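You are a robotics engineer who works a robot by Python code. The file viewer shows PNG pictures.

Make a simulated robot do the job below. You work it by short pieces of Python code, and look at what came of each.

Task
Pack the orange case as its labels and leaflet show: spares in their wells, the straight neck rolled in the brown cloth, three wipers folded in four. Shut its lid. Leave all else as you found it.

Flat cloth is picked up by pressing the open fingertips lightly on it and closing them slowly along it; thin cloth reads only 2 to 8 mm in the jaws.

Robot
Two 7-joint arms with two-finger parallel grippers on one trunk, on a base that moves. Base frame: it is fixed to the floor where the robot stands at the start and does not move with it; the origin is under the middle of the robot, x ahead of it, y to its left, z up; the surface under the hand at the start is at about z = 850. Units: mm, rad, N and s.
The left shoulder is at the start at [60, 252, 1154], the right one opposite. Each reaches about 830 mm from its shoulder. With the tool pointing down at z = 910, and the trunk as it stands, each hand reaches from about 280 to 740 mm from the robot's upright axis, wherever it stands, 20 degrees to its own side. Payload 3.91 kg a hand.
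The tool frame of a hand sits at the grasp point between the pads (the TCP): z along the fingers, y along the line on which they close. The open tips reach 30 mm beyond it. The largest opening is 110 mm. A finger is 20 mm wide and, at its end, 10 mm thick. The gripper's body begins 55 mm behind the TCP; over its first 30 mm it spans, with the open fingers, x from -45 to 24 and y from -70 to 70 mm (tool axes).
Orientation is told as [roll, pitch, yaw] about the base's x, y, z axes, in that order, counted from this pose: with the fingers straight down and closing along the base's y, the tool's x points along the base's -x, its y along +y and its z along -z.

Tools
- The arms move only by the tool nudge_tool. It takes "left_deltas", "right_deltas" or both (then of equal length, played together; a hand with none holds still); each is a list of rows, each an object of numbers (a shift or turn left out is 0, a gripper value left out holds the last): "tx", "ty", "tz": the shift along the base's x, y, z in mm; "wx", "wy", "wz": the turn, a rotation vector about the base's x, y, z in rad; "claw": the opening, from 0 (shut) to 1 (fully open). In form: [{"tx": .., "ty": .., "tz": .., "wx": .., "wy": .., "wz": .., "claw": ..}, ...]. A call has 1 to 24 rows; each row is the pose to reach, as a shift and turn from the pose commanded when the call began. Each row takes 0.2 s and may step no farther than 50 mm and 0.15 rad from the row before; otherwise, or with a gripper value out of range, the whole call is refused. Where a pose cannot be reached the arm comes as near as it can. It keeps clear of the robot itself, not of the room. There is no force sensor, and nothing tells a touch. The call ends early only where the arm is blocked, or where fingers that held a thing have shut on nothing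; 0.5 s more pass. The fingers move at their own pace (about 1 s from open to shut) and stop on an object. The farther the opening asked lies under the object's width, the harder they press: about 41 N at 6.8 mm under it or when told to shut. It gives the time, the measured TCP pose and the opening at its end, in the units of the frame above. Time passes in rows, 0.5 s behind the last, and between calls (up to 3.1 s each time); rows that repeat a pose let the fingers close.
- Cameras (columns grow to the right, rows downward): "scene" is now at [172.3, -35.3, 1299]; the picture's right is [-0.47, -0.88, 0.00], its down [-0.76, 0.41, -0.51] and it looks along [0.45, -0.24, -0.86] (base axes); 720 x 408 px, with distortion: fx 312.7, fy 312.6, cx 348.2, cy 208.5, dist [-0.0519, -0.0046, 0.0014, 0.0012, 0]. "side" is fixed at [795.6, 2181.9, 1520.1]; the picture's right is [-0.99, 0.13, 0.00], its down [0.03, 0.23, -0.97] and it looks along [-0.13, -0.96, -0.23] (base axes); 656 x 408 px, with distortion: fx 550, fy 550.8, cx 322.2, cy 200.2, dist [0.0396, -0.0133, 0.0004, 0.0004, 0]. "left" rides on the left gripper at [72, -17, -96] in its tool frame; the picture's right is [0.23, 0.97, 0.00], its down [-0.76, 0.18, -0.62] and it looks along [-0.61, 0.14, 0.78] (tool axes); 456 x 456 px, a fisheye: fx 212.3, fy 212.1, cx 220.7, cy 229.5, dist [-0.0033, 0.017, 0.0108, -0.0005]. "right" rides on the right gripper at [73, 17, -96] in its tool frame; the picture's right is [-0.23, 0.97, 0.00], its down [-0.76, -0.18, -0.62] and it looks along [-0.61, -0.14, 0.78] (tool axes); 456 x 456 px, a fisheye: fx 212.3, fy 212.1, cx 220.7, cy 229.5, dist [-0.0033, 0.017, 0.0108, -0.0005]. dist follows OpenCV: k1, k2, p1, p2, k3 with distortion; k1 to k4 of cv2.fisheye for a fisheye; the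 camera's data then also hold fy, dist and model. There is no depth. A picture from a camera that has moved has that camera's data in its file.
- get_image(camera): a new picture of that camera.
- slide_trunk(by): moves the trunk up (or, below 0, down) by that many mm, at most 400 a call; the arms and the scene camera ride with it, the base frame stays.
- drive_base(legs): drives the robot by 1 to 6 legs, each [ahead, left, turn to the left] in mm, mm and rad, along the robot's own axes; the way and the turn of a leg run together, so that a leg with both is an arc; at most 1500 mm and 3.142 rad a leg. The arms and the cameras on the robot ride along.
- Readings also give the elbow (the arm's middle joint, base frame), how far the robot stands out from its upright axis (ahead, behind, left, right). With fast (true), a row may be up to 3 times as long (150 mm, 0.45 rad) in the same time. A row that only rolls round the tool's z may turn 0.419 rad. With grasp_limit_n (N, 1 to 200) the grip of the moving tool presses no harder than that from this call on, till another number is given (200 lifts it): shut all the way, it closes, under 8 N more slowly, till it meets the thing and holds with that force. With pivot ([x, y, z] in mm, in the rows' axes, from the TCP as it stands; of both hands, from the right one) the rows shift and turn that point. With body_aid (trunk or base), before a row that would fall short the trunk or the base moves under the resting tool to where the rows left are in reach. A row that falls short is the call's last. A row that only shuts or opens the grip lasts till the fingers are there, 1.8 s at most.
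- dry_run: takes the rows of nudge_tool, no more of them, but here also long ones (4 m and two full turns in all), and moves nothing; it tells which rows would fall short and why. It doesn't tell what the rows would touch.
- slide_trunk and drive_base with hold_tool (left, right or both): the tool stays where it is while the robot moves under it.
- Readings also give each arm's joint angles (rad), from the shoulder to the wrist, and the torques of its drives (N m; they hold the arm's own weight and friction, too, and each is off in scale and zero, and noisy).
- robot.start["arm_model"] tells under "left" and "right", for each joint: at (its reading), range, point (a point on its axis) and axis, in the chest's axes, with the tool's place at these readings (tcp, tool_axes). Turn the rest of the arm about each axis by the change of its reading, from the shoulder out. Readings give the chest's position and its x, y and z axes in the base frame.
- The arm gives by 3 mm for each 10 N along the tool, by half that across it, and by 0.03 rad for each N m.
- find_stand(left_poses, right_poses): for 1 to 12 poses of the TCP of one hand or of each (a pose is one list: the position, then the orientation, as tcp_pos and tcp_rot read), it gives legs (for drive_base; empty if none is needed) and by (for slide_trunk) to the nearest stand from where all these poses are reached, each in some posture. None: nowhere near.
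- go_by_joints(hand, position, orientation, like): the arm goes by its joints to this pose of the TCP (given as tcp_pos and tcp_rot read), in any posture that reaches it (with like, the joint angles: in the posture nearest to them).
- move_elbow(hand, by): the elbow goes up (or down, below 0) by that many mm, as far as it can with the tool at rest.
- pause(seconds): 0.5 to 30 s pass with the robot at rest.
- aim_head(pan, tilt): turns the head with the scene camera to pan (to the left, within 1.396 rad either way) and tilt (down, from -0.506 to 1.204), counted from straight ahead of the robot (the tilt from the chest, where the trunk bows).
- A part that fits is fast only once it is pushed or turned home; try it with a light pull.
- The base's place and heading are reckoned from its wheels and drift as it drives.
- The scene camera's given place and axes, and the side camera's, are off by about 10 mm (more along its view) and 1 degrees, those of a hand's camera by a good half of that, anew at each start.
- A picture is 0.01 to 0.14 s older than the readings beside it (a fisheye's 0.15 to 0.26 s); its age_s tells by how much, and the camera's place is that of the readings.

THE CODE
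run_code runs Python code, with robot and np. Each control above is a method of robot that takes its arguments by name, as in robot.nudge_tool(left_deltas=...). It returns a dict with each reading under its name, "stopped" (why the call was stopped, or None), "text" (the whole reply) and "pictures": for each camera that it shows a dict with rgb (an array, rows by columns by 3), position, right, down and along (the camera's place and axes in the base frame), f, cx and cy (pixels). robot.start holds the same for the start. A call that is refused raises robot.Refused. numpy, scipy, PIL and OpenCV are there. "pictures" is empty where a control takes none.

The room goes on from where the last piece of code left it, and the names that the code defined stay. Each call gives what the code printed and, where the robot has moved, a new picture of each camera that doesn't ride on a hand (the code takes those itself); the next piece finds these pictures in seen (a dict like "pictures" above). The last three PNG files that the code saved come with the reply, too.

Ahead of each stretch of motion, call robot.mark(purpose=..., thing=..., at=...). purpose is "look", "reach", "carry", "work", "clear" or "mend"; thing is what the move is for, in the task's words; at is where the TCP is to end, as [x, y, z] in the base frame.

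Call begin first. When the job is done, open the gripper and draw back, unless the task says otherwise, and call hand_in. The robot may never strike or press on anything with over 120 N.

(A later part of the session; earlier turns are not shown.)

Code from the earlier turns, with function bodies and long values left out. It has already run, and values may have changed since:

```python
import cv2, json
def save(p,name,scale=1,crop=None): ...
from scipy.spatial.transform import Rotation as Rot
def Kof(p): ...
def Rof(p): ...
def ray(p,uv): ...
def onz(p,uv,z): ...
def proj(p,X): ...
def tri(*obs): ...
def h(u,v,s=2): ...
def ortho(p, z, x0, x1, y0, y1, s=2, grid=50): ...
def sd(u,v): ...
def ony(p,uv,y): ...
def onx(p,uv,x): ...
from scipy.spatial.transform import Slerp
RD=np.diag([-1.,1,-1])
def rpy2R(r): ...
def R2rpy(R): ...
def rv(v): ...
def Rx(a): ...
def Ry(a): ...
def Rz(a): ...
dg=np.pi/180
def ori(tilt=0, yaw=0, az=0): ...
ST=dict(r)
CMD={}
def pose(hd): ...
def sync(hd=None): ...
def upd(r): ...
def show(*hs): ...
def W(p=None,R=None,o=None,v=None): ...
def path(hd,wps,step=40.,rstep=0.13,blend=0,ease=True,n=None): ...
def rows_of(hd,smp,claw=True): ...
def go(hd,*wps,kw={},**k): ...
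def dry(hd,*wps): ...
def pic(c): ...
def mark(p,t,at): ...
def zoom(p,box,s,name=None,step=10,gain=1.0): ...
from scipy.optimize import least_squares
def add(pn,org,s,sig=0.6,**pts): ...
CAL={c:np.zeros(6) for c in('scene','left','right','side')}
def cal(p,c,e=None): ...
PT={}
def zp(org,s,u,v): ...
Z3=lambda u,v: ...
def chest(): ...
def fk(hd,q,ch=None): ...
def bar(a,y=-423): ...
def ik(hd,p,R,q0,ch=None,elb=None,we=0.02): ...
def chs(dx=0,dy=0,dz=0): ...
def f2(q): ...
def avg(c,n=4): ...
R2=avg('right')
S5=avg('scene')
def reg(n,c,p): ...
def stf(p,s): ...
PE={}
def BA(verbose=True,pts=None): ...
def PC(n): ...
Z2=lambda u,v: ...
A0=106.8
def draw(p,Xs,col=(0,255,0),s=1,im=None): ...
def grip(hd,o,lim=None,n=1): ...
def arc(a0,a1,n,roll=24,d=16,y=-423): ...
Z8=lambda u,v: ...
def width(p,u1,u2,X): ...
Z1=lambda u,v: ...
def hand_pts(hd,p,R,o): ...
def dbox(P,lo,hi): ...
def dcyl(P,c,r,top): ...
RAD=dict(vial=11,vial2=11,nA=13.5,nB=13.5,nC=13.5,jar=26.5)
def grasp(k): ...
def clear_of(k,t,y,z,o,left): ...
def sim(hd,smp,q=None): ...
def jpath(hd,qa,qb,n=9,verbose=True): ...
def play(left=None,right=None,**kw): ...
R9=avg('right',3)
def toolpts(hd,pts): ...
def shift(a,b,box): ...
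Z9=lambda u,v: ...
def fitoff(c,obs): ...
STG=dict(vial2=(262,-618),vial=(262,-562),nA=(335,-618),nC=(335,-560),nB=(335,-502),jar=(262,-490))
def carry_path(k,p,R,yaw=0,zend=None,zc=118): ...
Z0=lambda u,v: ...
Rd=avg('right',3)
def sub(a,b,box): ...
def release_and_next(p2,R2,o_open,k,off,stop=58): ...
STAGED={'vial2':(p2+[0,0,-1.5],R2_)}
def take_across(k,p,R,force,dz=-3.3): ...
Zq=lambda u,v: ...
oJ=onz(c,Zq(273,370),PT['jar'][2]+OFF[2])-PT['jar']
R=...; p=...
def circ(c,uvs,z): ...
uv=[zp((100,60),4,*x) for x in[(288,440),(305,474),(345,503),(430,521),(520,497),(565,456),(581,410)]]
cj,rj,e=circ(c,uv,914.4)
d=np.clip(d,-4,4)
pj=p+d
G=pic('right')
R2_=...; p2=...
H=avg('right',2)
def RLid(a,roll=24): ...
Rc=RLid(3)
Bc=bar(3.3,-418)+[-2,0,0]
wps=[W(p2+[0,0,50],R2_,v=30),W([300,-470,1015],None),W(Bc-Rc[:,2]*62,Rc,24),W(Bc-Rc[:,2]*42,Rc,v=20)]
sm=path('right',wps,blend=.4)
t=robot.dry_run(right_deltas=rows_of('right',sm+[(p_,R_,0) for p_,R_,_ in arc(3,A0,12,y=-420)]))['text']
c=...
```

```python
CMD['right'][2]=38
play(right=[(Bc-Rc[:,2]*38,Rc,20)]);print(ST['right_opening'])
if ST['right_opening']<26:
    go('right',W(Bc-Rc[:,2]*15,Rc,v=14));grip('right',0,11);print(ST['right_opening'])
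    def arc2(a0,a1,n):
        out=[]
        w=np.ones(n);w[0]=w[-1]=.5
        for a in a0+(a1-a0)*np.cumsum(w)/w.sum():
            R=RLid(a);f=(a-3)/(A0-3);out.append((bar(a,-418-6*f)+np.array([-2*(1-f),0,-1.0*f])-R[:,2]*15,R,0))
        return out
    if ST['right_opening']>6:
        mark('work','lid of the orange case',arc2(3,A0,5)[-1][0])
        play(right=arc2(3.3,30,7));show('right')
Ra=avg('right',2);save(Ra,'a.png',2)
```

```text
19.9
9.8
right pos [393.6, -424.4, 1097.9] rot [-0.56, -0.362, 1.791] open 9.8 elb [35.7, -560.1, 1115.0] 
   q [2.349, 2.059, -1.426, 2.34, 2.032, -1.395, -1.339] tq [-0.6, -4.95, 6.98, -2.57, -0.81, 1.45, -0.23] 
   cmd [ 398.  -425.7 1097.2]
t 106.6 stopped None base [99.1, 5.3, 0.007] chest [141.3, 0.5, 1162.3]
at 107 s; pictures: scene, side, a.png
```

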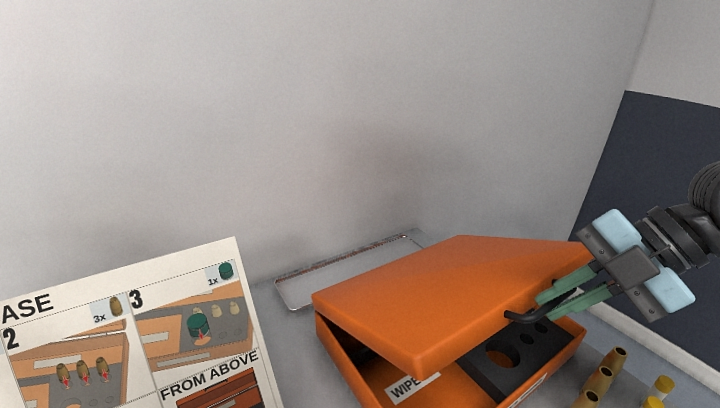

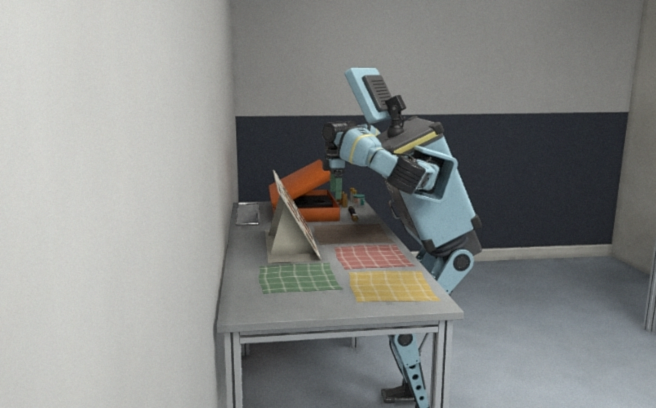

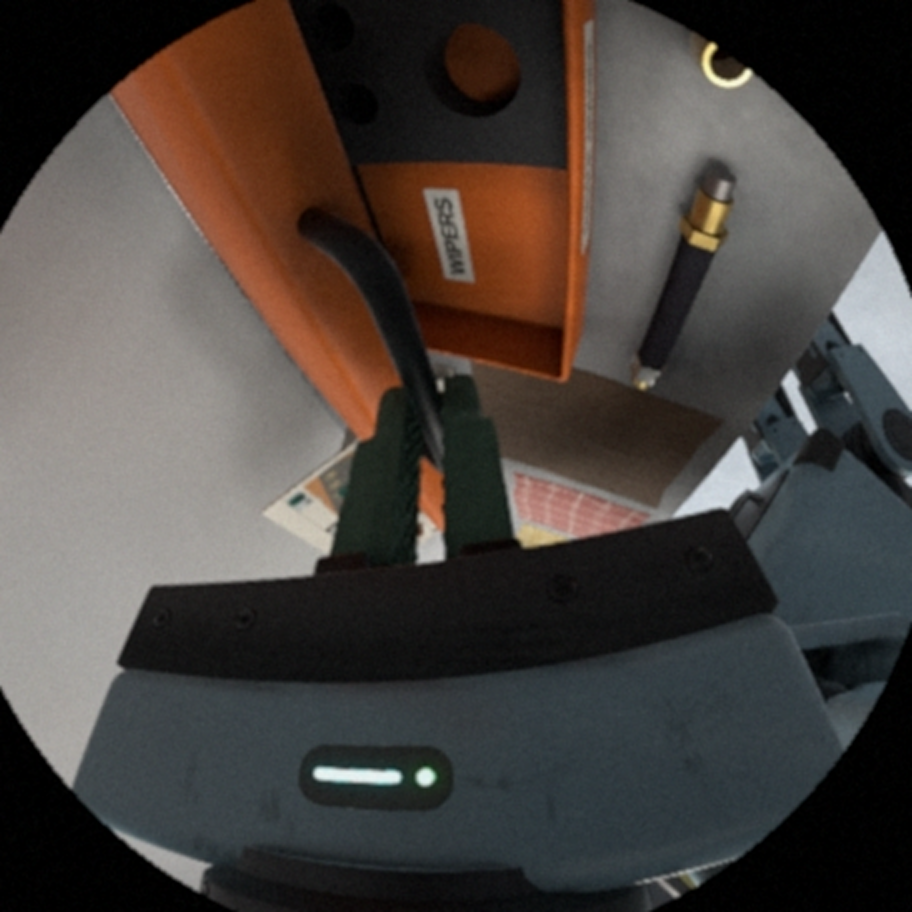

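```python
def arc3(a0,a1,n):
    out=[];w=np.ones(n);w[0]=w[-1]=.5
    for a in a0+(a1-a0)*np.cumsum(w)/w.sum():
        R=RLid(a);f=(a-3)/(A0-3);dr=np.interp(a,[30,55,A0],[5,4,0])
        out.append((bar(a,-418-6*f)+np.array([-2*(1-f),0,-1.0*f])+dr*np.array([-np.cos(a*dg),0,np.sin(a*dg)])-R[:,2]*15,R,0))
    return out
play(right=arc3(30,105.8,14));show('right')
Ra=avg('right',2);save(Ra,'a.png',2)
Sx=avg('scene',3);print([shift(S5,Sx,b) for b in((480,335,530,378),(380,360,445,400),(272,135,300,160),(305,285,330,320))])
```

```text
right pos [776.9, -429.5, 1249.5] rot [-0.777, -0.312, 1.853] open 9.8 elb [391.2, -481.1, 1231.1] 
   q [2.316, 0.841, -1.283, 0.874, 1.806, -1.372, -1.641] tq [14.72, -2.53, 5.96, 2.01, 0.1, -0.02, -0.38] 
   cmd [ 776.6 -430.  1249. ]
t 109.7 stopped None base [99.2, 5.3, 0.007] chest [143.7, 0.1, 1159.0]
[(1.25, 0.0, 0.98), (1.0, 0.0, 0.99), (0.5, -1.0, 1.0), (0.25, -0.25, 0.96)]
at 110 s; pictures: scene, side, a.png
```

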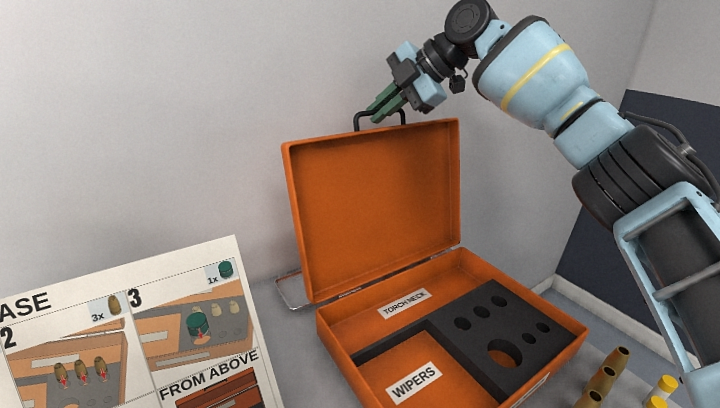

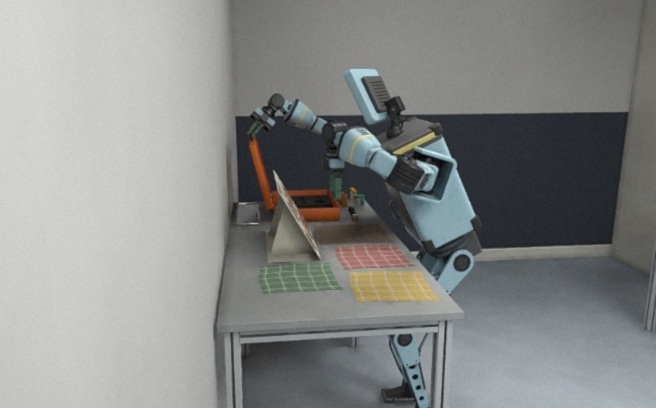

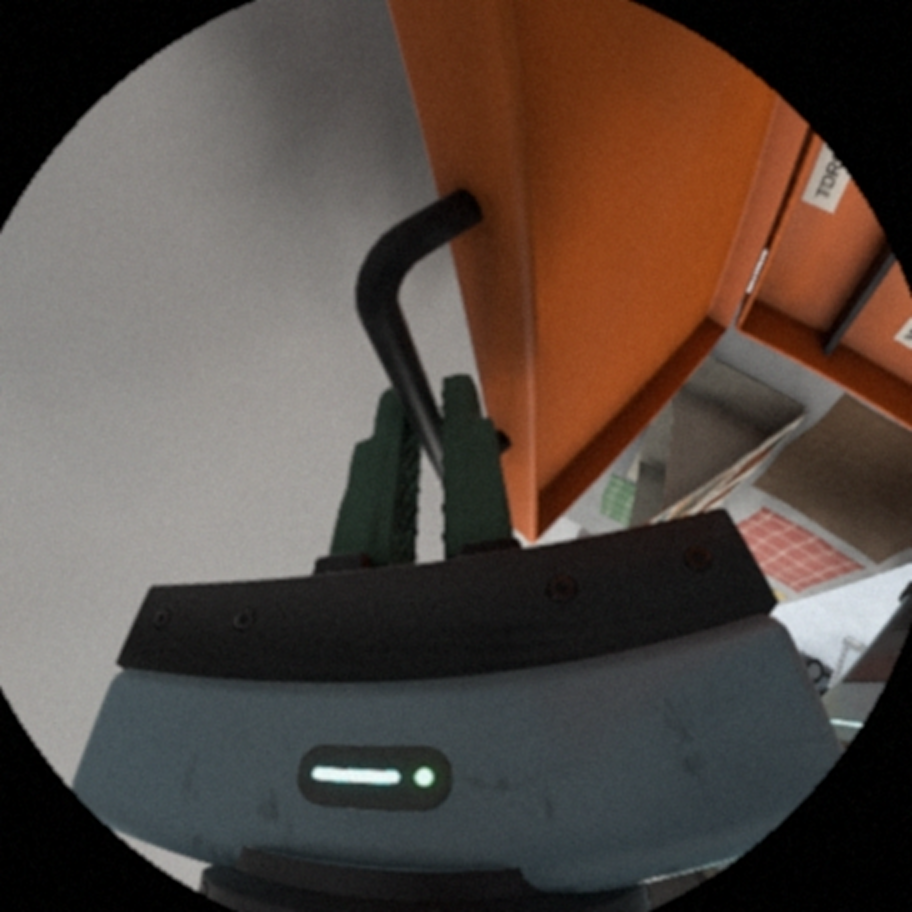

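```python
pH,RH_,_=CMD['right']
mark('clear','lid handle of the orange case',pH-RH_[:,2]*50)
play(right=[(pH,RH_,22)]);print(ST['right_opening'])
ZN=914.5
tgt=np.array([335.5,-618,ZN])
mark('reach','spares: brass nozzle',tgt)
sl=Slerp([0,1],Rot.from_matrix([RH_,RD]))
go('right',W(pH-RH_[:,2]*45,RH_,v=30),W([660,-480,1240],sl(.2).as_matrix(),44),W([400,-595,1050],sl(.9).as_matrix()),W(tgt+[0,0,85],RD),W(tgt+[0,0,62],RD,v=25),blend=.5,step=48,rstep=.14);show('right')
Ra=avg('right',3);c=cal(Ra,'right')
zoom(draw(c,[(*STG[k],912 if k=='jar' else 924.5) for k in STG],(255,0,0)),(60,0,420,300),3,'a.png',gain=1.4)
```

```text
21.8
right pos [334.0, -617.9, 976.1] rot [0.002, 0.002, 0.0] open 43.7 elb [33.0, -560.1, 1136.1] 
   q [2.149, 2.056, -1.611, 1.965, 1.543, -1.676, -0.093] tq [-0.85, -2.71, 8.74, 0.46, -0.07, -0.02, -0.12] 
   cmd [ 335.5 -618.   976.5]
t 114.6 stopped None base [99.2, 5.3, 0.007] chest [142.5, -0.1, 1163.2]
at 115 s; pictures: scene, side, a.png
```

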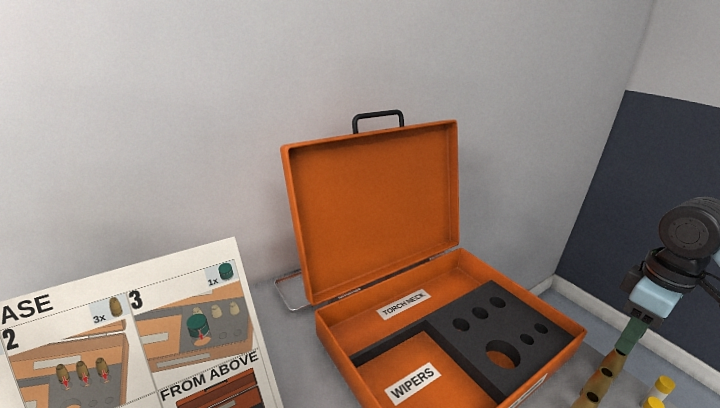

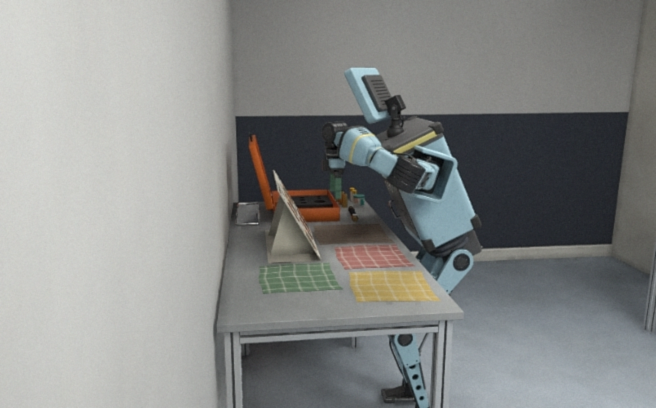

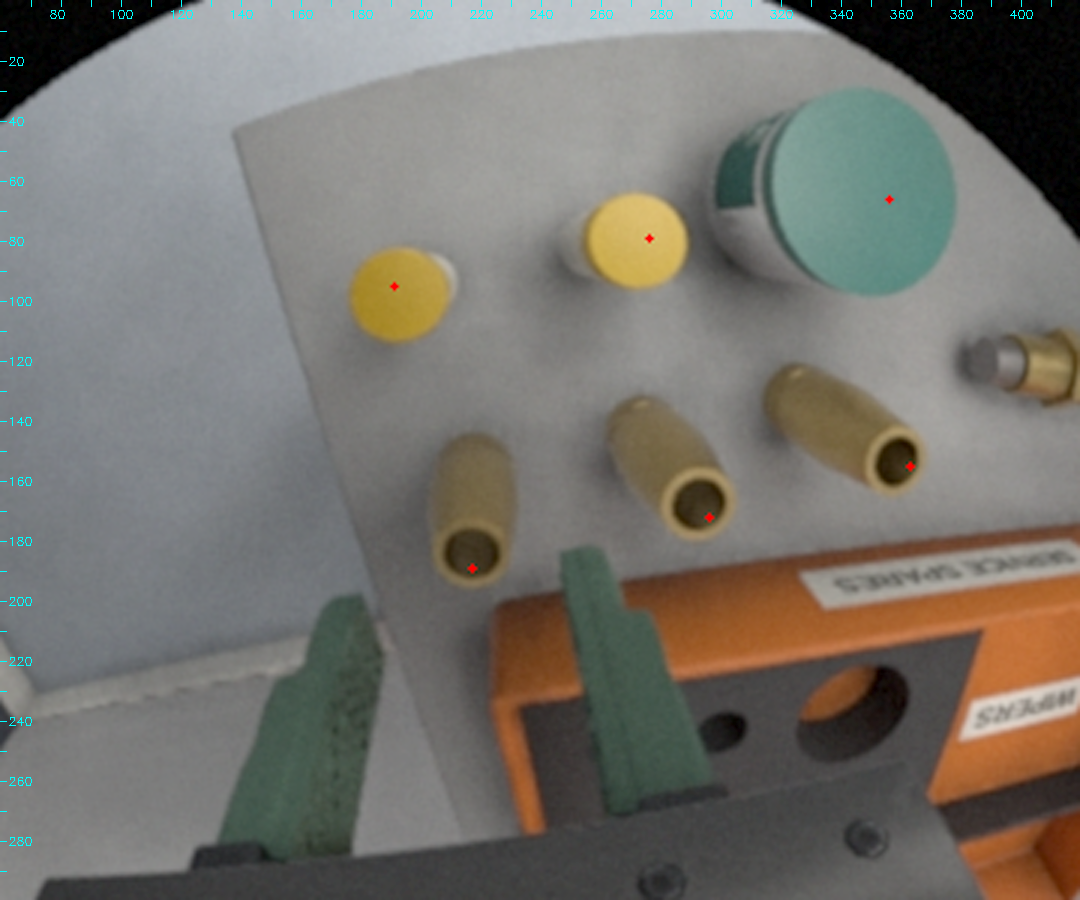

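```python
Zq=lambda u,v: zp((60,0),3,u,v)
ob=dict(vial2=(400,294),vial=(637,241),nA=(472,553),nC=(699,503),nB=(896,461),jar=(866,191))
for k in ob: PT['st'+k]=np.array([*STG[k],914 if k=='jar' else 926.3])
print(fitoff(c,{'st'+k:Zq(*v) for k,v in ob.items()}))
print(fitoff(c,dict(big=Zq(853,713),v1=Zq(722,732),tcorner=Zq(233,131),cNR=Zq(492,703),neckR=Zq(985,364))))
for z in(918,921,924): print(z,{k:onz(c,Zq(*v),z-(12.3 if k=='jar' else 0))[:2].round(1).tolist() for k,v in ob.items()}, circ(c,[Zq(*x) for x in[(866,88),(930,115),(956,195),(930,272),(870,295),(800,262),(777,185)]],z-12.3)[1:], circ(c,[Zq(*x) for x in[(400,247),(451,292),(398,341),(349,296)]],z)[1])
```

```text
(array([  0.3,  -0.4, -10.6]), array([[-0.6, -2.5],
       [ 0. , -0.2],
       [-0.3, -0. ],
       [-0.7,  0.8],
       [-1. , -1.2],
       [ 1.9,  3.5]]))
(array([-1.8, -3.7, -5. ]), array([[ 1.1,  0.3],
       [ 0.7,  0.9],
       [-0.6,  0.7],
       [ 2. ,  1.5],
       [-3. , -3.1]]))
918 {'vial2': [264.1, -618.2], 'vial': [262.4, -563.0], 'nA': [334.3, -617.8], 'nC': [331.7, -555.4], 'nB': [326.5, -493.7], 'jar': [252.6, -495.3]} (np.float64(28.468316970671157), np.float64(1.2106305639743447)) 11.503474621306083
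921 {'vial2': [264.1, -617.8], 'vial': [262.4, -563.7], 'nA': [332.8, -617.5], 'nC': [330.3, -556.2], 'nB': [325.2, -495.8], 'jar': [252.7, -497.2]} (np.float64(27.954315632877613), np.float64(1.1887723793011453)) 11.279172766341222
924 {'vial2': [264.0, -617.5], 'vial': [262.4, -564.4], 'nA': [331.4, -617.1], 'nC': [328.9, -557.1], 'nB': [323.9, -497.8], 'jar': [252.9, -499.1]} (np.float64(27.440314295068983), np.float64(1.1669141946431694)) 11.054870911374515
at 115 s; pictures: none, as the robot has not moved
```

```python
cd=cal(Rd,'right')
print(tri((cd,zp((170,130),6,282,637)),(c,Zq(400,294))))
for z in (918,921,924): print(z,circ(cd,[zp((170,130),6,*x) for x in[(175,635),(205,686),(280,705),(355,682),(386,635),(285,570),(210,592)]],z))
for z in (846,849,852,855): print(z,circ(cd,[zp((170,130),6,*x) for x in[(181,240),(195,208),(225,188),(262,181),(300,188),(328,210),(340,240)]],z))
```

```text
(array([ 263.9, -617.9,  925.8]), array([0.7, 0.7]))
918 (array([ 274.5, -620.9]), np.float64(11.69987749598873), np.float64(0.2881817465628238))
921 (array([ 270.7, -620.1]), np.float64(11.290816017590712), np.float64(0.27810608113465385))
924 (array([ 266.9, -619.3]), np.float64(10.881754539214064), np.float64(0.2680304156875071))
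846 (array([ 272. , -620.7]), np.float64(11.861504107868134), np.float64(0.11230238080665522))
849 (array([ 270. , -620.2]), np.float64(11.636007764914934), np.float64(0.11016742592176598))
852 (array([ 268. , -619.8]), np.float64(11.410511421954276), np.float64(0.1080324710440923))
855 (array([ 266. , -619.4]), np.float64(11.185015079024735), np.float64(0.10589751613667353))
at 115 s; pictures: none, as the robot has not moved
```

```python
def toolcam(hd,p):
    # nominal camera in the tool frame
    s=1 if hd=='right' else -1
    q=dict(p);P,R=pose(hd);q['position']=R.T@(p['position']-P)
    for k in('right','down','along'): q[k]=R.T@p[k]
    return q
TC={'right':toolcam('right',Ra)};print({k:np.round(TC['right'][k],4).tolist() for k in('position','right','down','along')})
def overlay(p,cam,lines,box,s,gain=1.3):
    im=zoom(p,box,s,gain=gain)
    for a,b in lines:
        U=proj(cam,np.linspace(a,b,12));U=(U-[box[0],box[1]]+.5)*s-.5
        cv2.polylines(im,[np.round(U*8).astype(np.int32)],False,(255,0,0),1,cv2.LINE_AA,3)
    return im
def flines(o):
    L=[]
    for s in(1,-1):
        y=s*o/2;y2=s*(o/2+10)
        L+=[((10,y,30),(10,y,-40)),((-10,y,30),(-10,y,-20)),((10,y,30),(-10,y,30)),((10,y,30),(10,y2,30)),((10,y2,30),(10,y2,8))]
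    L.append(((24,-65,-55),(24,65,-55)))
    return np.array(L,float)
tc=cal(TC['right'],'right')
save(overlay(R2,tc,flines(110),(60,160,400,310),4),'a.png')
save(overlay(R9,tc,flines(38.6),(130,165,310,300),7),'b.png')
```

```text
{'position': [72.2927, 16.9925, -96.2218], 'right': [-0.2276, 0.9738, -0.0002], 'down': [-0.7611, -0.178, -0.6238], 'along': [-0.6075, -0.142, 0.7816]}
at 115 s; pictures: a.png, b.png
```

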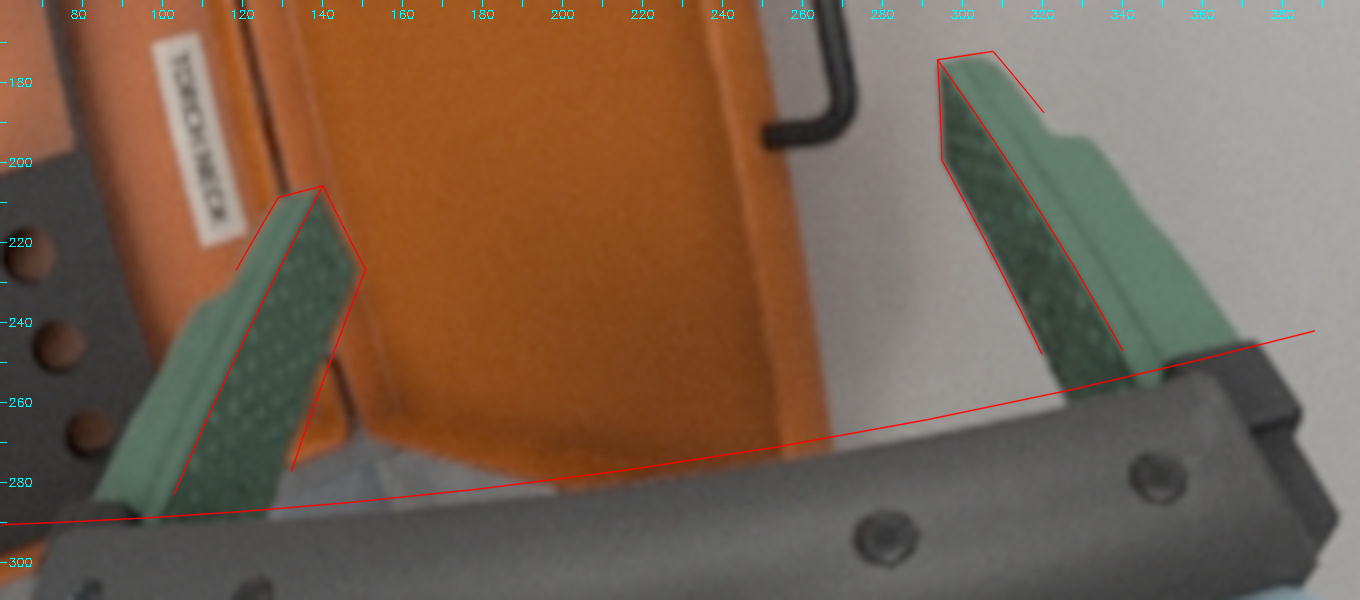

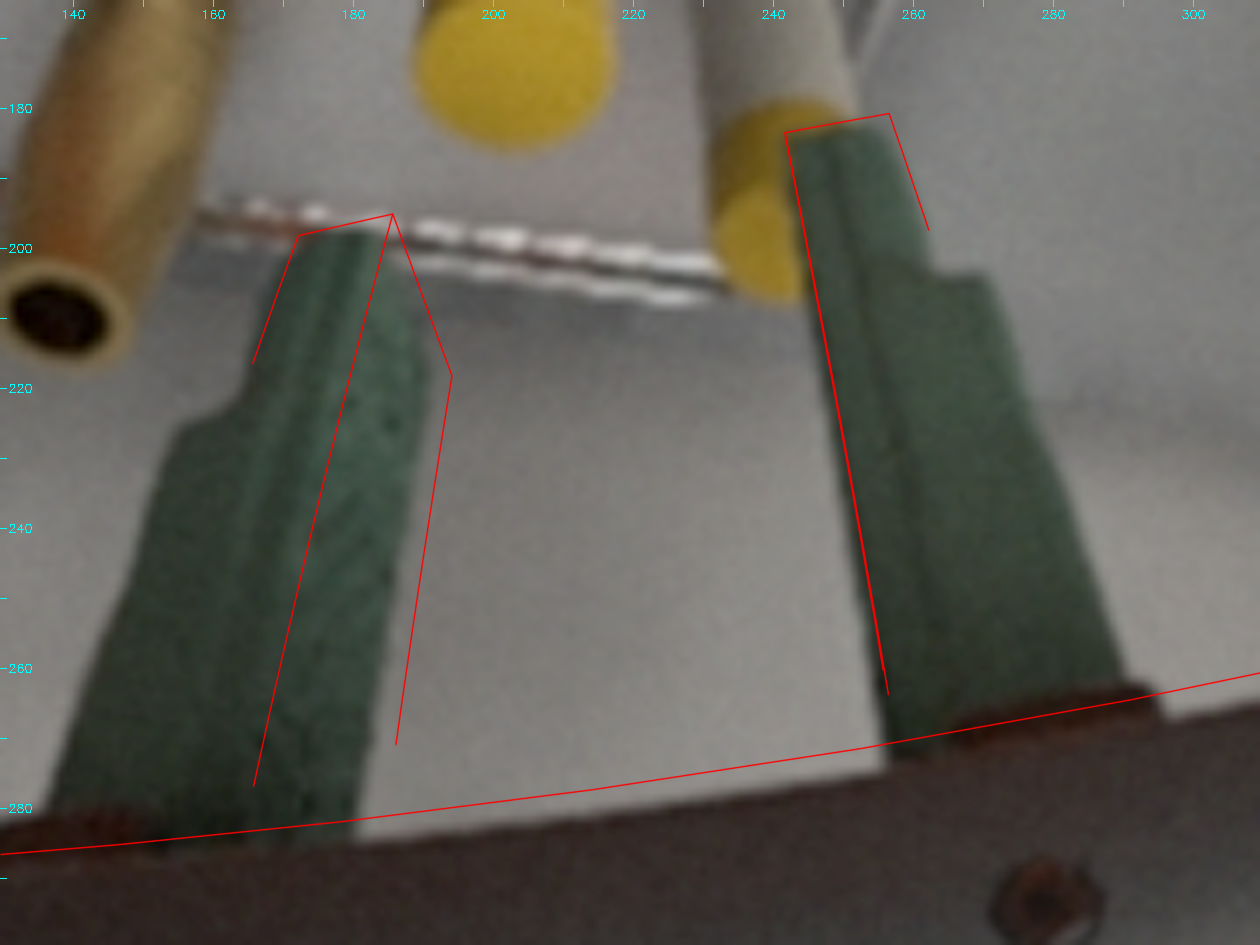

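```python
ZN=913.
LOC={k:onz(c,Zq(*v),921.5-(12.3 if k=='jar' else 0))[:2] for k,v in ob.items()};print(LOC)
tgt=np.r_[LOC['nA']+[.8,0],ZN]
go('right',W(tgt,RD,v=24));grip('right',0,18);print(ST['right_opening'],ST['right_tcp_pos'])
GA=avg('right',2)
WOFF=np.array([-2.,-5.5,-4])
def over(k,ztcp): return np.r_[PT[k][:2]+WOFF[:2],ztcp]
if 27<ST['right_opening']<32:
    hov=over('n3',ZN+37+16)
    mark('carry','spares: brass nozzle',over('n3',ZN+6))
    go('right',W(tgt+[0,0,50],v=35),W(tgt+[15,3,88]),W(hov+[-45,-10,35]),W(hov+[0,0,12],v=35),W(hov,v=20),blend=.5,step=48);show('right')
Ra=avg('right',4);c=cal(Ra,'right')
zoom(Ra,(130,60,380,290),5,'a.png',gain=1.7)
zoom(GA,(150,120,290,280),5,'b.png',gain=1.4)
```

```text
{'vial2': array([ 264. , -617.8]), 'vial': array([ 262.4, -563.8]), 'nA': array([ 332.6, -617.4]), 'nC': array([ 330. , -556.4]), 'nB': array([ 325. , -496.1]), 'jar': array([ 252.8, -497.5])}
28.9 [332.3, -617.4, 912.8]
right pos [538.3, -572.8, 965.6] rot [0.0, 0.004, 0.0] open 28.9 elb [230.1, -579.1, 1154.9] 
   q [2.033, 1.449, -1.593, 1.566, 1.574, -1.576, 0.117] tq [9.09, -0.18, 9.24, 0.21, -0.02, -0.02, -0.14] 
   cmd [ 538.6 -572.6  966. ]
t 119.3 stopped None base [99.1, 5.3, 0.007] chest [142.5, 0.1, 1162.5]
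at 119 s; pictures: scene, side, a.png, b.png
```

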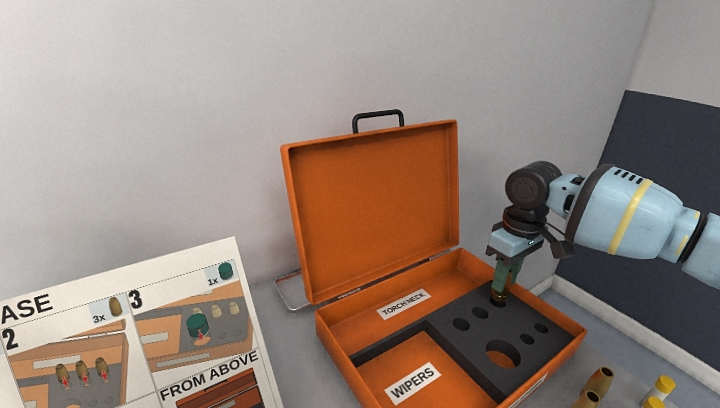

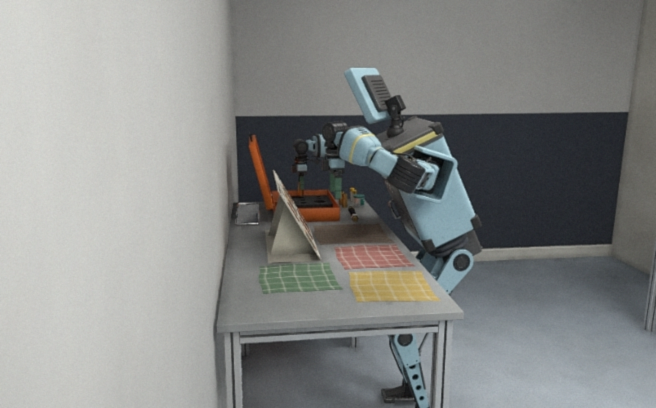

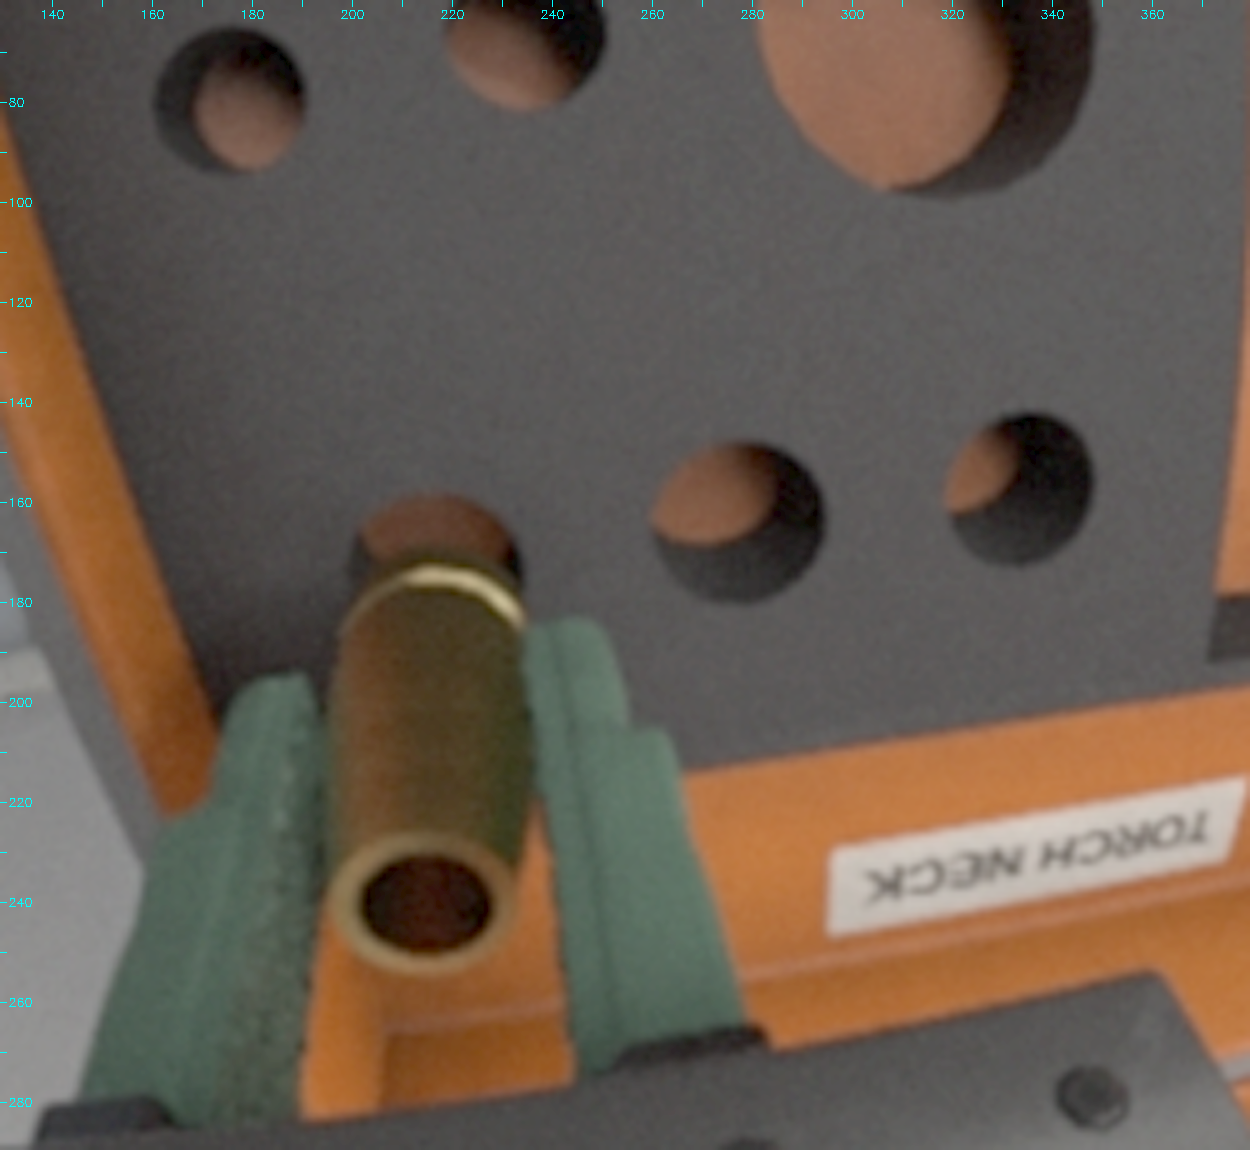

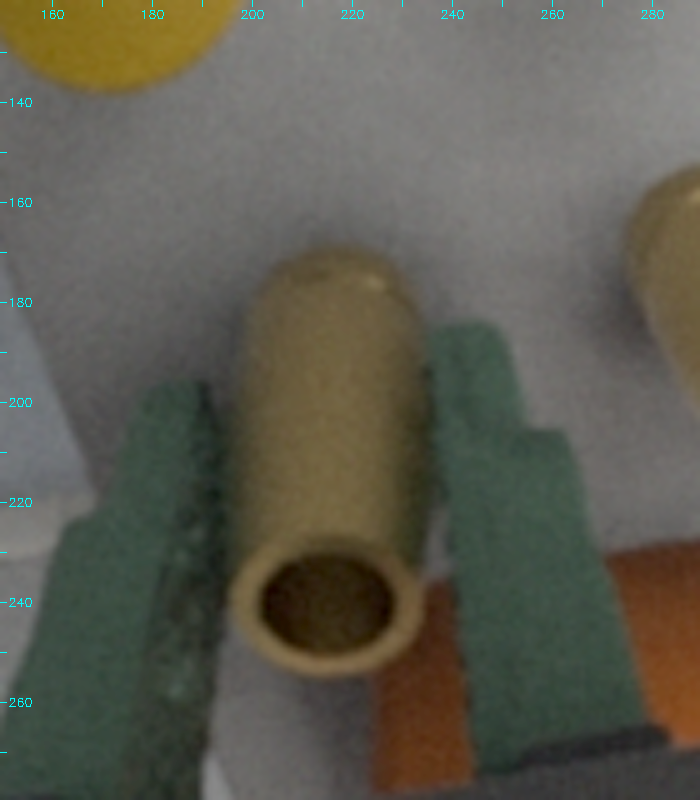

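```python
def edge_circle(p,cam,C,r,z,angs=None,span=3.5,sign=0,ch=None):
    # refine a horizontal circle from radial edges; returns centre, radius, rms
    g=cv2.GaussianBlur((p['rgb'].astype(np.float32)@np.array(ch or [.33,.33,.33],np.float32)),(0,0),.5)
    angs=np.arange(0,360,8) if angs is None else np.array(angs);C=np.array(C[:2],float)
    for it in range(2):
        pts=[]
        for a in angs*dg:
            rr=r+np.linspace(-span,span,41);P=np.c_[C[0]+rr*np.cos(a),C[1]+rr*np.sin(a),np.full(41,z)]
            U=proj(cam,P).astype(np.float32);v=cv2.remap(g,U[:,:1],U[:,1:],cv2.INTER_CUBIC)[:,0];d=np.gradient(v)
            d=np.abs(d) if sign==0 else d*sign
            i=int(np.argmax(d))
            if 2<i<38 and d[i]>.35: pts.append(P[i,:2])
        pts=np.array(pts)
        s=least_squares(lambda x:np.linalg.norm(pts-x[:2],axis=1)-x[2],[*C,r],loss='cauchy',f_scale=.3);C,r=s.x[:2],s.x[2]
    return C,r,np.median(np.abs(s.fun)),len(pts)
Zq=lambda u,v: zp((130,60),5,u,v)
o_=dict(n1=Zq(1019,489),n2=Zq(739,523),v2=Zq(230,101),tNR=Zq(830,851),tFR=Zq(827,938),tNL=Zq(1245,778),tFL=Zq(1228,862))
off,res=fitoff(c,o_);print(off,res.ravel())
zf=891.4+off[2]
WL={}
for k,r0 in dict(n1=16,n2=16,n3=16,v1=12.5,v2=12.5,big=29.5).items():
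    an=np.r_[np.arange(100,261,6)] if k=='n3' else None
    WL[k]=edge_circle(Ra,c,PT[k]+off,r0,zf,an,ch=[0,0,1]);print(k,WL[k][0],np.round(WL[k][1:],2).tolist(),WL[k][0]-PT[k][:2])
cg=cal(GA,'right');cgh=PC0=None
tp=zp((150,120),5,329,604)
print('nozzle top on table',[onz(cg,tp,z) for z in(919,921.5,924)])
for z in(919,921.5,924):print(edge_circle(GA,cg,onz(cg,tp,z),7.3,z,span=1.8,sign=1))
```

```text
[-1.2 -5.5 -1.7] [ 0.6 -0.1  1.1  0.8 -2.2  2.3  0.9 -0.1  0.5 -0.7  1.2 -2.  -0.3 -2.1]
n1 [ 540.1 -462.9] [15.51, 0.28, 45.0] [-0.6 -5.1]
n2 [ 539.  -518.2] [15.52, 0.25, 45.0] [-1.5 -6. ]
n3 [ 538.3 -572.7] [15.82, 0.19, 27.0] [-2.3 -5.6]
v1 [ 451.2 -538.6] [11.67, 0.29, 42.0] [-2.  -4.4]
v2 [ 450.9 -584.2] [11.94, 0.13, 43.0] [-2.3 -3.6]
big [ 457.3 -475. ] [28.77, 0.26, 45.0] [-0.7 -4.9]
nozzle top on table [array([ 335.6, -618.3,  919. ]), array([ 333.5, -617.8,  921.5]), array([ 331.3, -617.2,  924. ])]
(array([ 335.9, -618.7]), np.float64(7.902202997105645), np.float64(0.15232522103187485), 45)
(array([ 333.8, -618. ]), np.float64(7.641259879606268), np.float64(0.14308876851150476), 45)
(array([ 331.6, -617.5]), np.float64(7.44990337829969), np.float64(0.13182665295440987), 45)
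at 119 s; pictures: none, as the robot has not moved
```

```python
Sx=avg('scene',8);cs=cal(Sx,'scene',CAL['scene']+PE['S5'])
def ring(C,r,z,n=24):
    a=np.linspace(0,2*np.pi,n+1);P=np.c_[C[0]+r*np.cos(a),C[1]+r*np.sin(a),np.full(n+1,z)];return [(P[i],P[i+1]) for i in range(n)]
L=[]
for k,r0 in dict(n1=15.7,n2=15.7,n3=15.7).items(): L+=ring(PT[k],r0,891.4)
L+=[(np.r_[PT['n3'][:2]+[s*14.8*.9,s*14.8*.43],900],np.r_[PT['n3'][:2]+[s*14.8*.9,s*14.8*.43],950]) for s in(1,-1)]
save(np.hstack([overlay(Sx,cs,L,(470,255,530,325),12,1.6),zoom(Sx,(470,255,530,325),12,gain=1.6)]),'a.png')
```

```text
at 119 s; pictures: a.png
```

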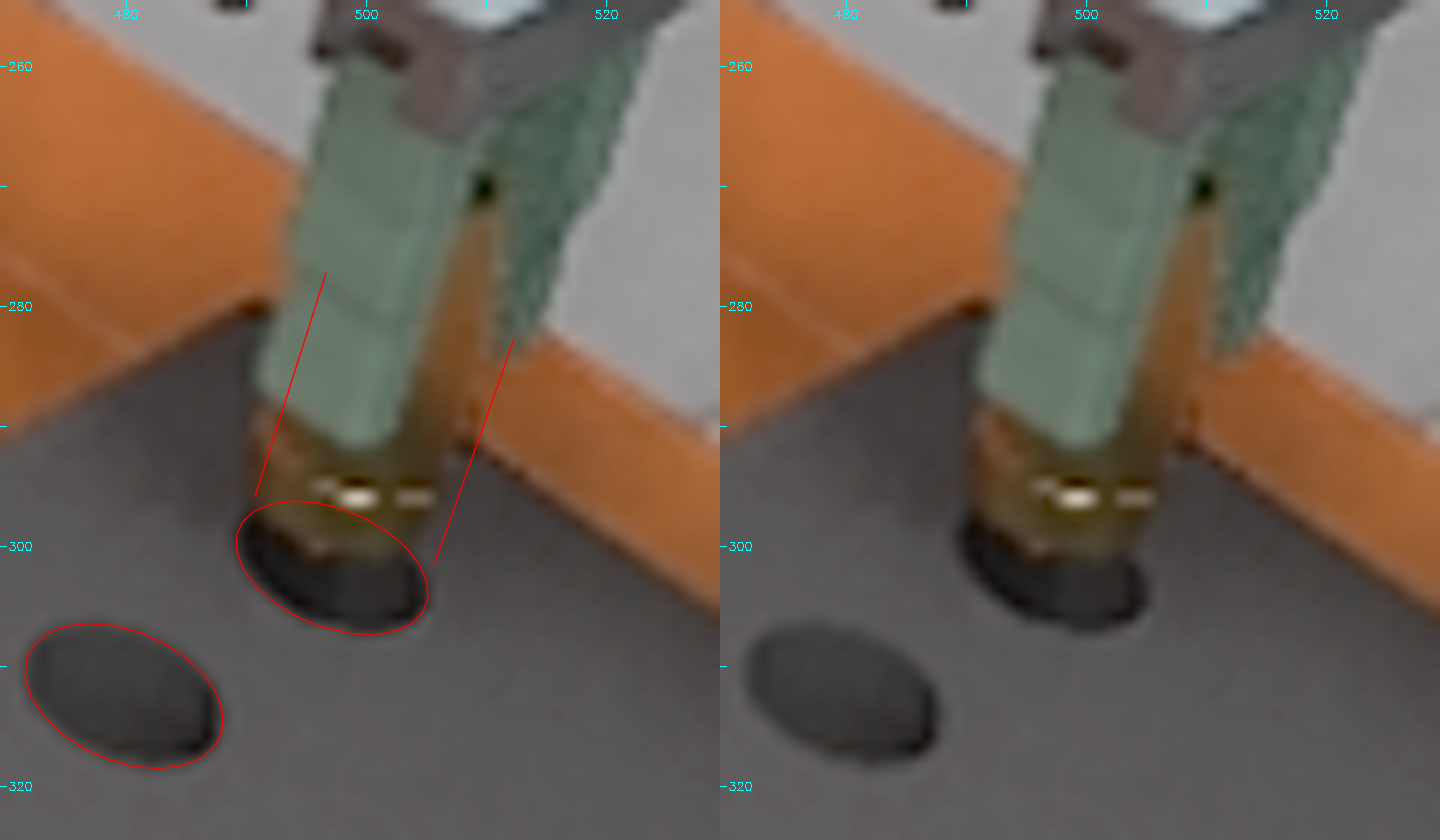

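```python
pa=CMD['right'][0]+[-2.3,.6,-13]
go('right',W(pa,RD,v=8));show('right')
Rb=avg('right',4);Sx=avg('scene',8);cs=cal(Sx,'scene',CAL['scene']+PE['S5'])
save(np.hstack([overlay(Sx,cs,L,(475,265,525,325),12,1.6),zoom(Rb,(175,150,255,210),12,gain=1.9)]),'a.png')
```

```text
right pos [535.9, -571.6, 952.6] rot [0.0, 0.004, 0.0] open 28.9 elb [228.0, -579.2, 1152.9] 
   q [2.007, 1.456, -1.602, 1.578, 1.571, -1.541, 0.122] tq [9.07, 0.25, 9.23, 0.09, -0.08, -0.02, -0.11] 
   cmd [ 536.3 -572.   953. ]
t 120.2 stopped None base [99.1, 5.3, 0.007] chest [142.8, 0.1, 1162.5]
at 120 s; pictures: scene, side, a.png
```

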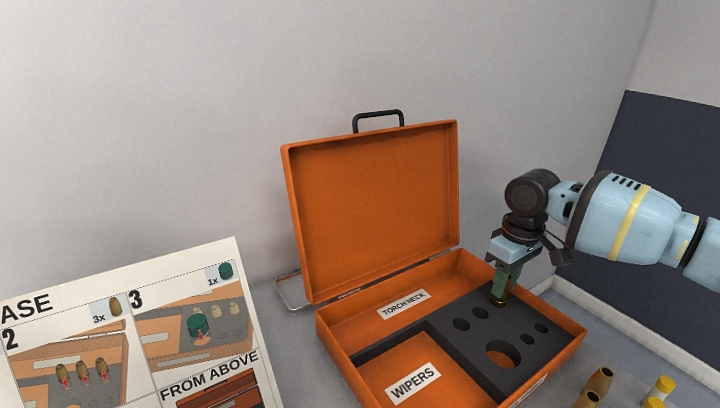

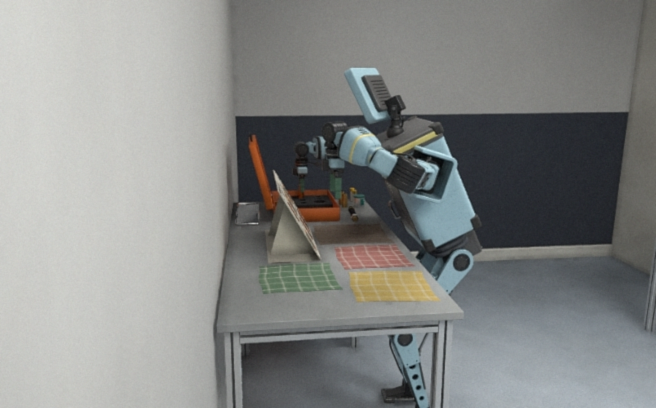

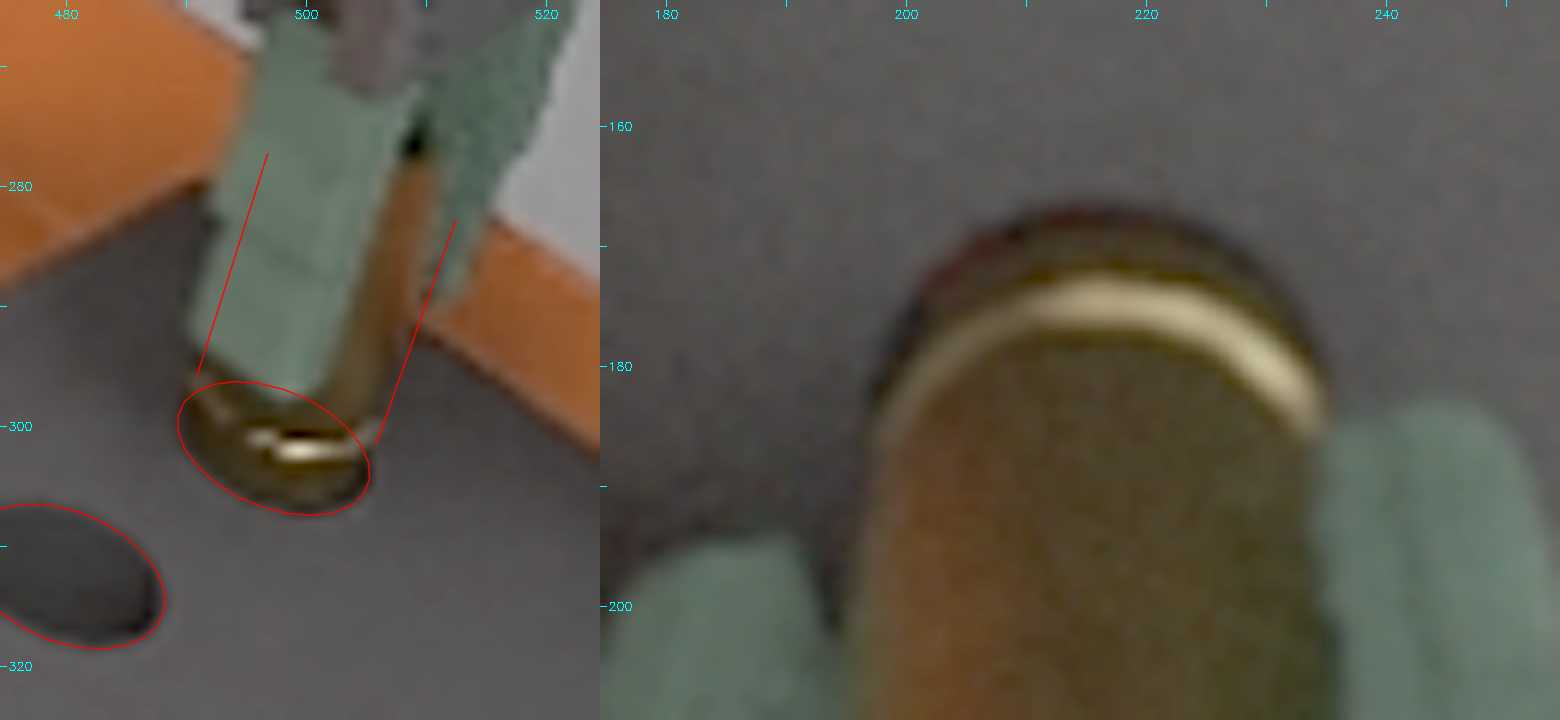

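```python
pb=pa+[0,-.6,0];pb[2]=924.5
go('right',W(pb,RD,v=9));show('right')
Rc2=avg('right',3)
print(shift(Rb,Rc2,(192,222,236,258)))
save(np.hstack([zoom(Rb,(140,120,300,280),4,gain=1.7),zoom(Rc2,(140,120,300,280),4,gain=1.7)]),'a.png')
```

```text
right pos [536.1, -572.3, 924.5] rot [0.0, 0.004, 0.0] open 28.9 elb [230.1, -579.0, 1148.0] 
   q [1.95, 1.45, -1.621, 1.569, 1.564, -1.464, 0.12] tq [8.78, 0.7, 9.14, -0.37, -0.07, 0.0, -0.08] 
   cmd [ 536.3 -572.6  924.5]
t 121.6 stopped None base [99.1, 5.3, 0.007] chest [142.8, 0.1, 1162.5]
(0.0, 0.0, 0.87)
at 122 s; pictures: scene, side, a.png
```

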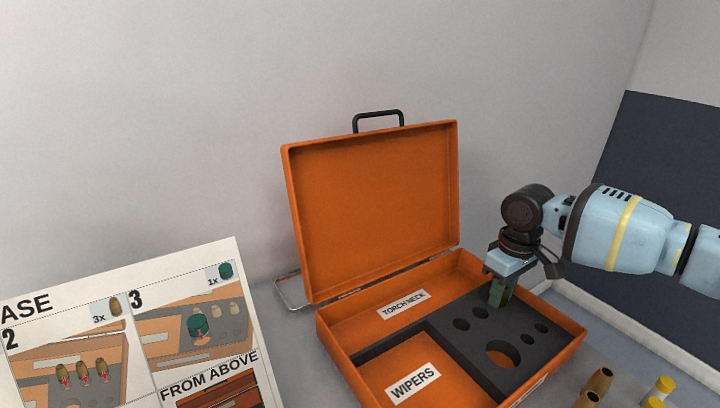

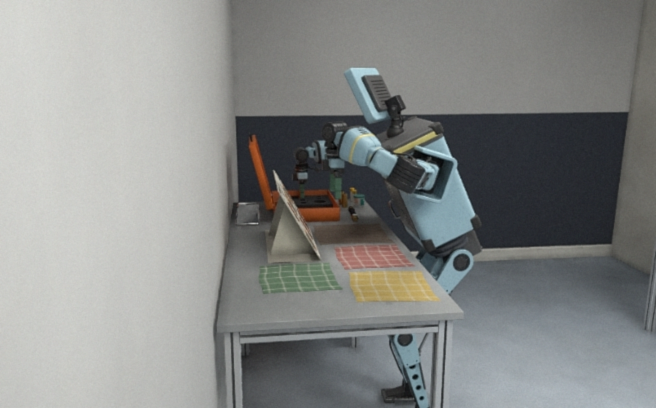

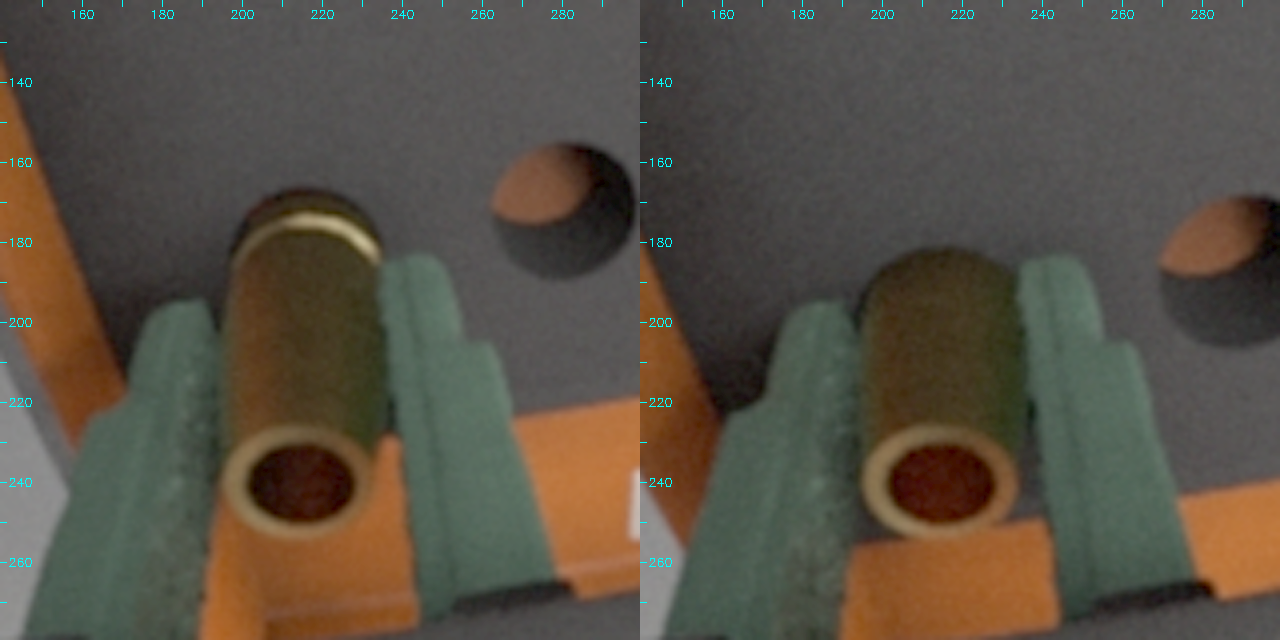

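```python
REFN=Rb
def fetch(pcur,o_rel,xy,zg,o_in,force,name,zup=985):
    mark('clear','spare in its well',pcur+[0,0,60])
    play(right=[(pcur,RD,o_rel)])
    tgt=np.r_[xy,zg];mark('reach','spares: '+name,tgt)
    go('right',W(np.r_[pcur[:2],zup-22],v=35),W(np.r_[pcur[0]-25,pcur[1],zup+4],RD,o_in),W(np.r_[xy[0]+22,xy[1],zup+4]),W(np.r_[xy,zup-20],v=35),W(tgt,v=25),blend=.4,step=48)
    G0=pic('right');grip('right',0,force);print('grip',ST['right_opening'],ST['right_tcp_pos'])
    return tgt,G0,avg('right',2)
def bring(tgt,hov,name,zup):
    mark('carry','spares: '+name,hov)
    go('right',W(tgt+[0,0,45],v=35),W(np.r_[tgt[0]+8,tgt[1],zup]),W(np.r_[hov[0]-25,hov[1],zup]),W(hov+[0,0,20],v=35),W(hov,v=14),blend=.4,step=48);show('right')
def inhand(G,ref,box=(192,222,236,258)):
    a=sub(ref,G,box);b=sub(ref,G,(236,180,262,215));return np.array(a)-np.array(b),a,b
def mouth_view(k,r):
    Rm=avg('right',4);Sx=avg('scene',8);cs=cal(Sx,'scene',CAL['scene']+PE['S5'])
    L=ring(PT[k],r+.8,891.4);d=PT[k][:2]-cs['position'][:2];n=np.array([-d[1],d[0]])/np.linalg.norm(d)
    L+=[(np.r_[PT[k][:2]+s*r*n,895],np.r_[PT[k][:2]+s*r*n,935]) for s in(1,-1)]
    u=proj(cs,PT[k]).round().astype(int);m=25 if r<20 else 30
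    return Rm,Sx,overlay(Sx,cs,L,(u[0]-m,u[1]-36,u[0]+m,u[1]+24),12,1.6)
tgt,G0,G=fetch(pb,40,np.array([331.8,-555.3]),ZN,44,18,'brass nozzle',990)
d,a,b=inhand(G,GA);print(d,a,b)
if 27<ST['right_opening']<32:
    dx=np.clip(d[1]*0.72,-4,4)
    hov=np.array([537.0-dx,-518.0,958]);bring(tgt,hov,'brass nozzle',1008)
    Rm,Sx,im=mouth_view('n2',14.8)
    save(np.hstack([im,zoom(Rm,(175,150,255,210),12,gain=1.9)]),'a.png')
save(np.hstack([zoom(G0,(140,120,300,280),4,gain=1.5),zoom(G,(140,120,300,280),4,gain=1.5)]),'b.png')
```

```text
grip 29.2 [330.7, -555.1, 913.1]
[-1.2 -2.6] (-0.375, -2.5) (0.875, 0.125)
right pos [538.5, -518.3, 957.5] rot [-0.003, 0.002, 0.0] open 29.2 elb [236.0, -577.2, 1154.1] 
   q [1.983, 1.431, -1.566, 1.724, 1.56, -1.553, 0.293] tq [9.41, 0.95, 9.33, -0.05, 0.0, -0.01, -0.12] 
   cmd [ 538.9 -518.   958. ]
t 128.1 stopped None base [99.2, 5.3, 0.007] chest [142.2, 0.1, 1163.9]
at 128 s; pictures: scene, side, a.png, b.png
```

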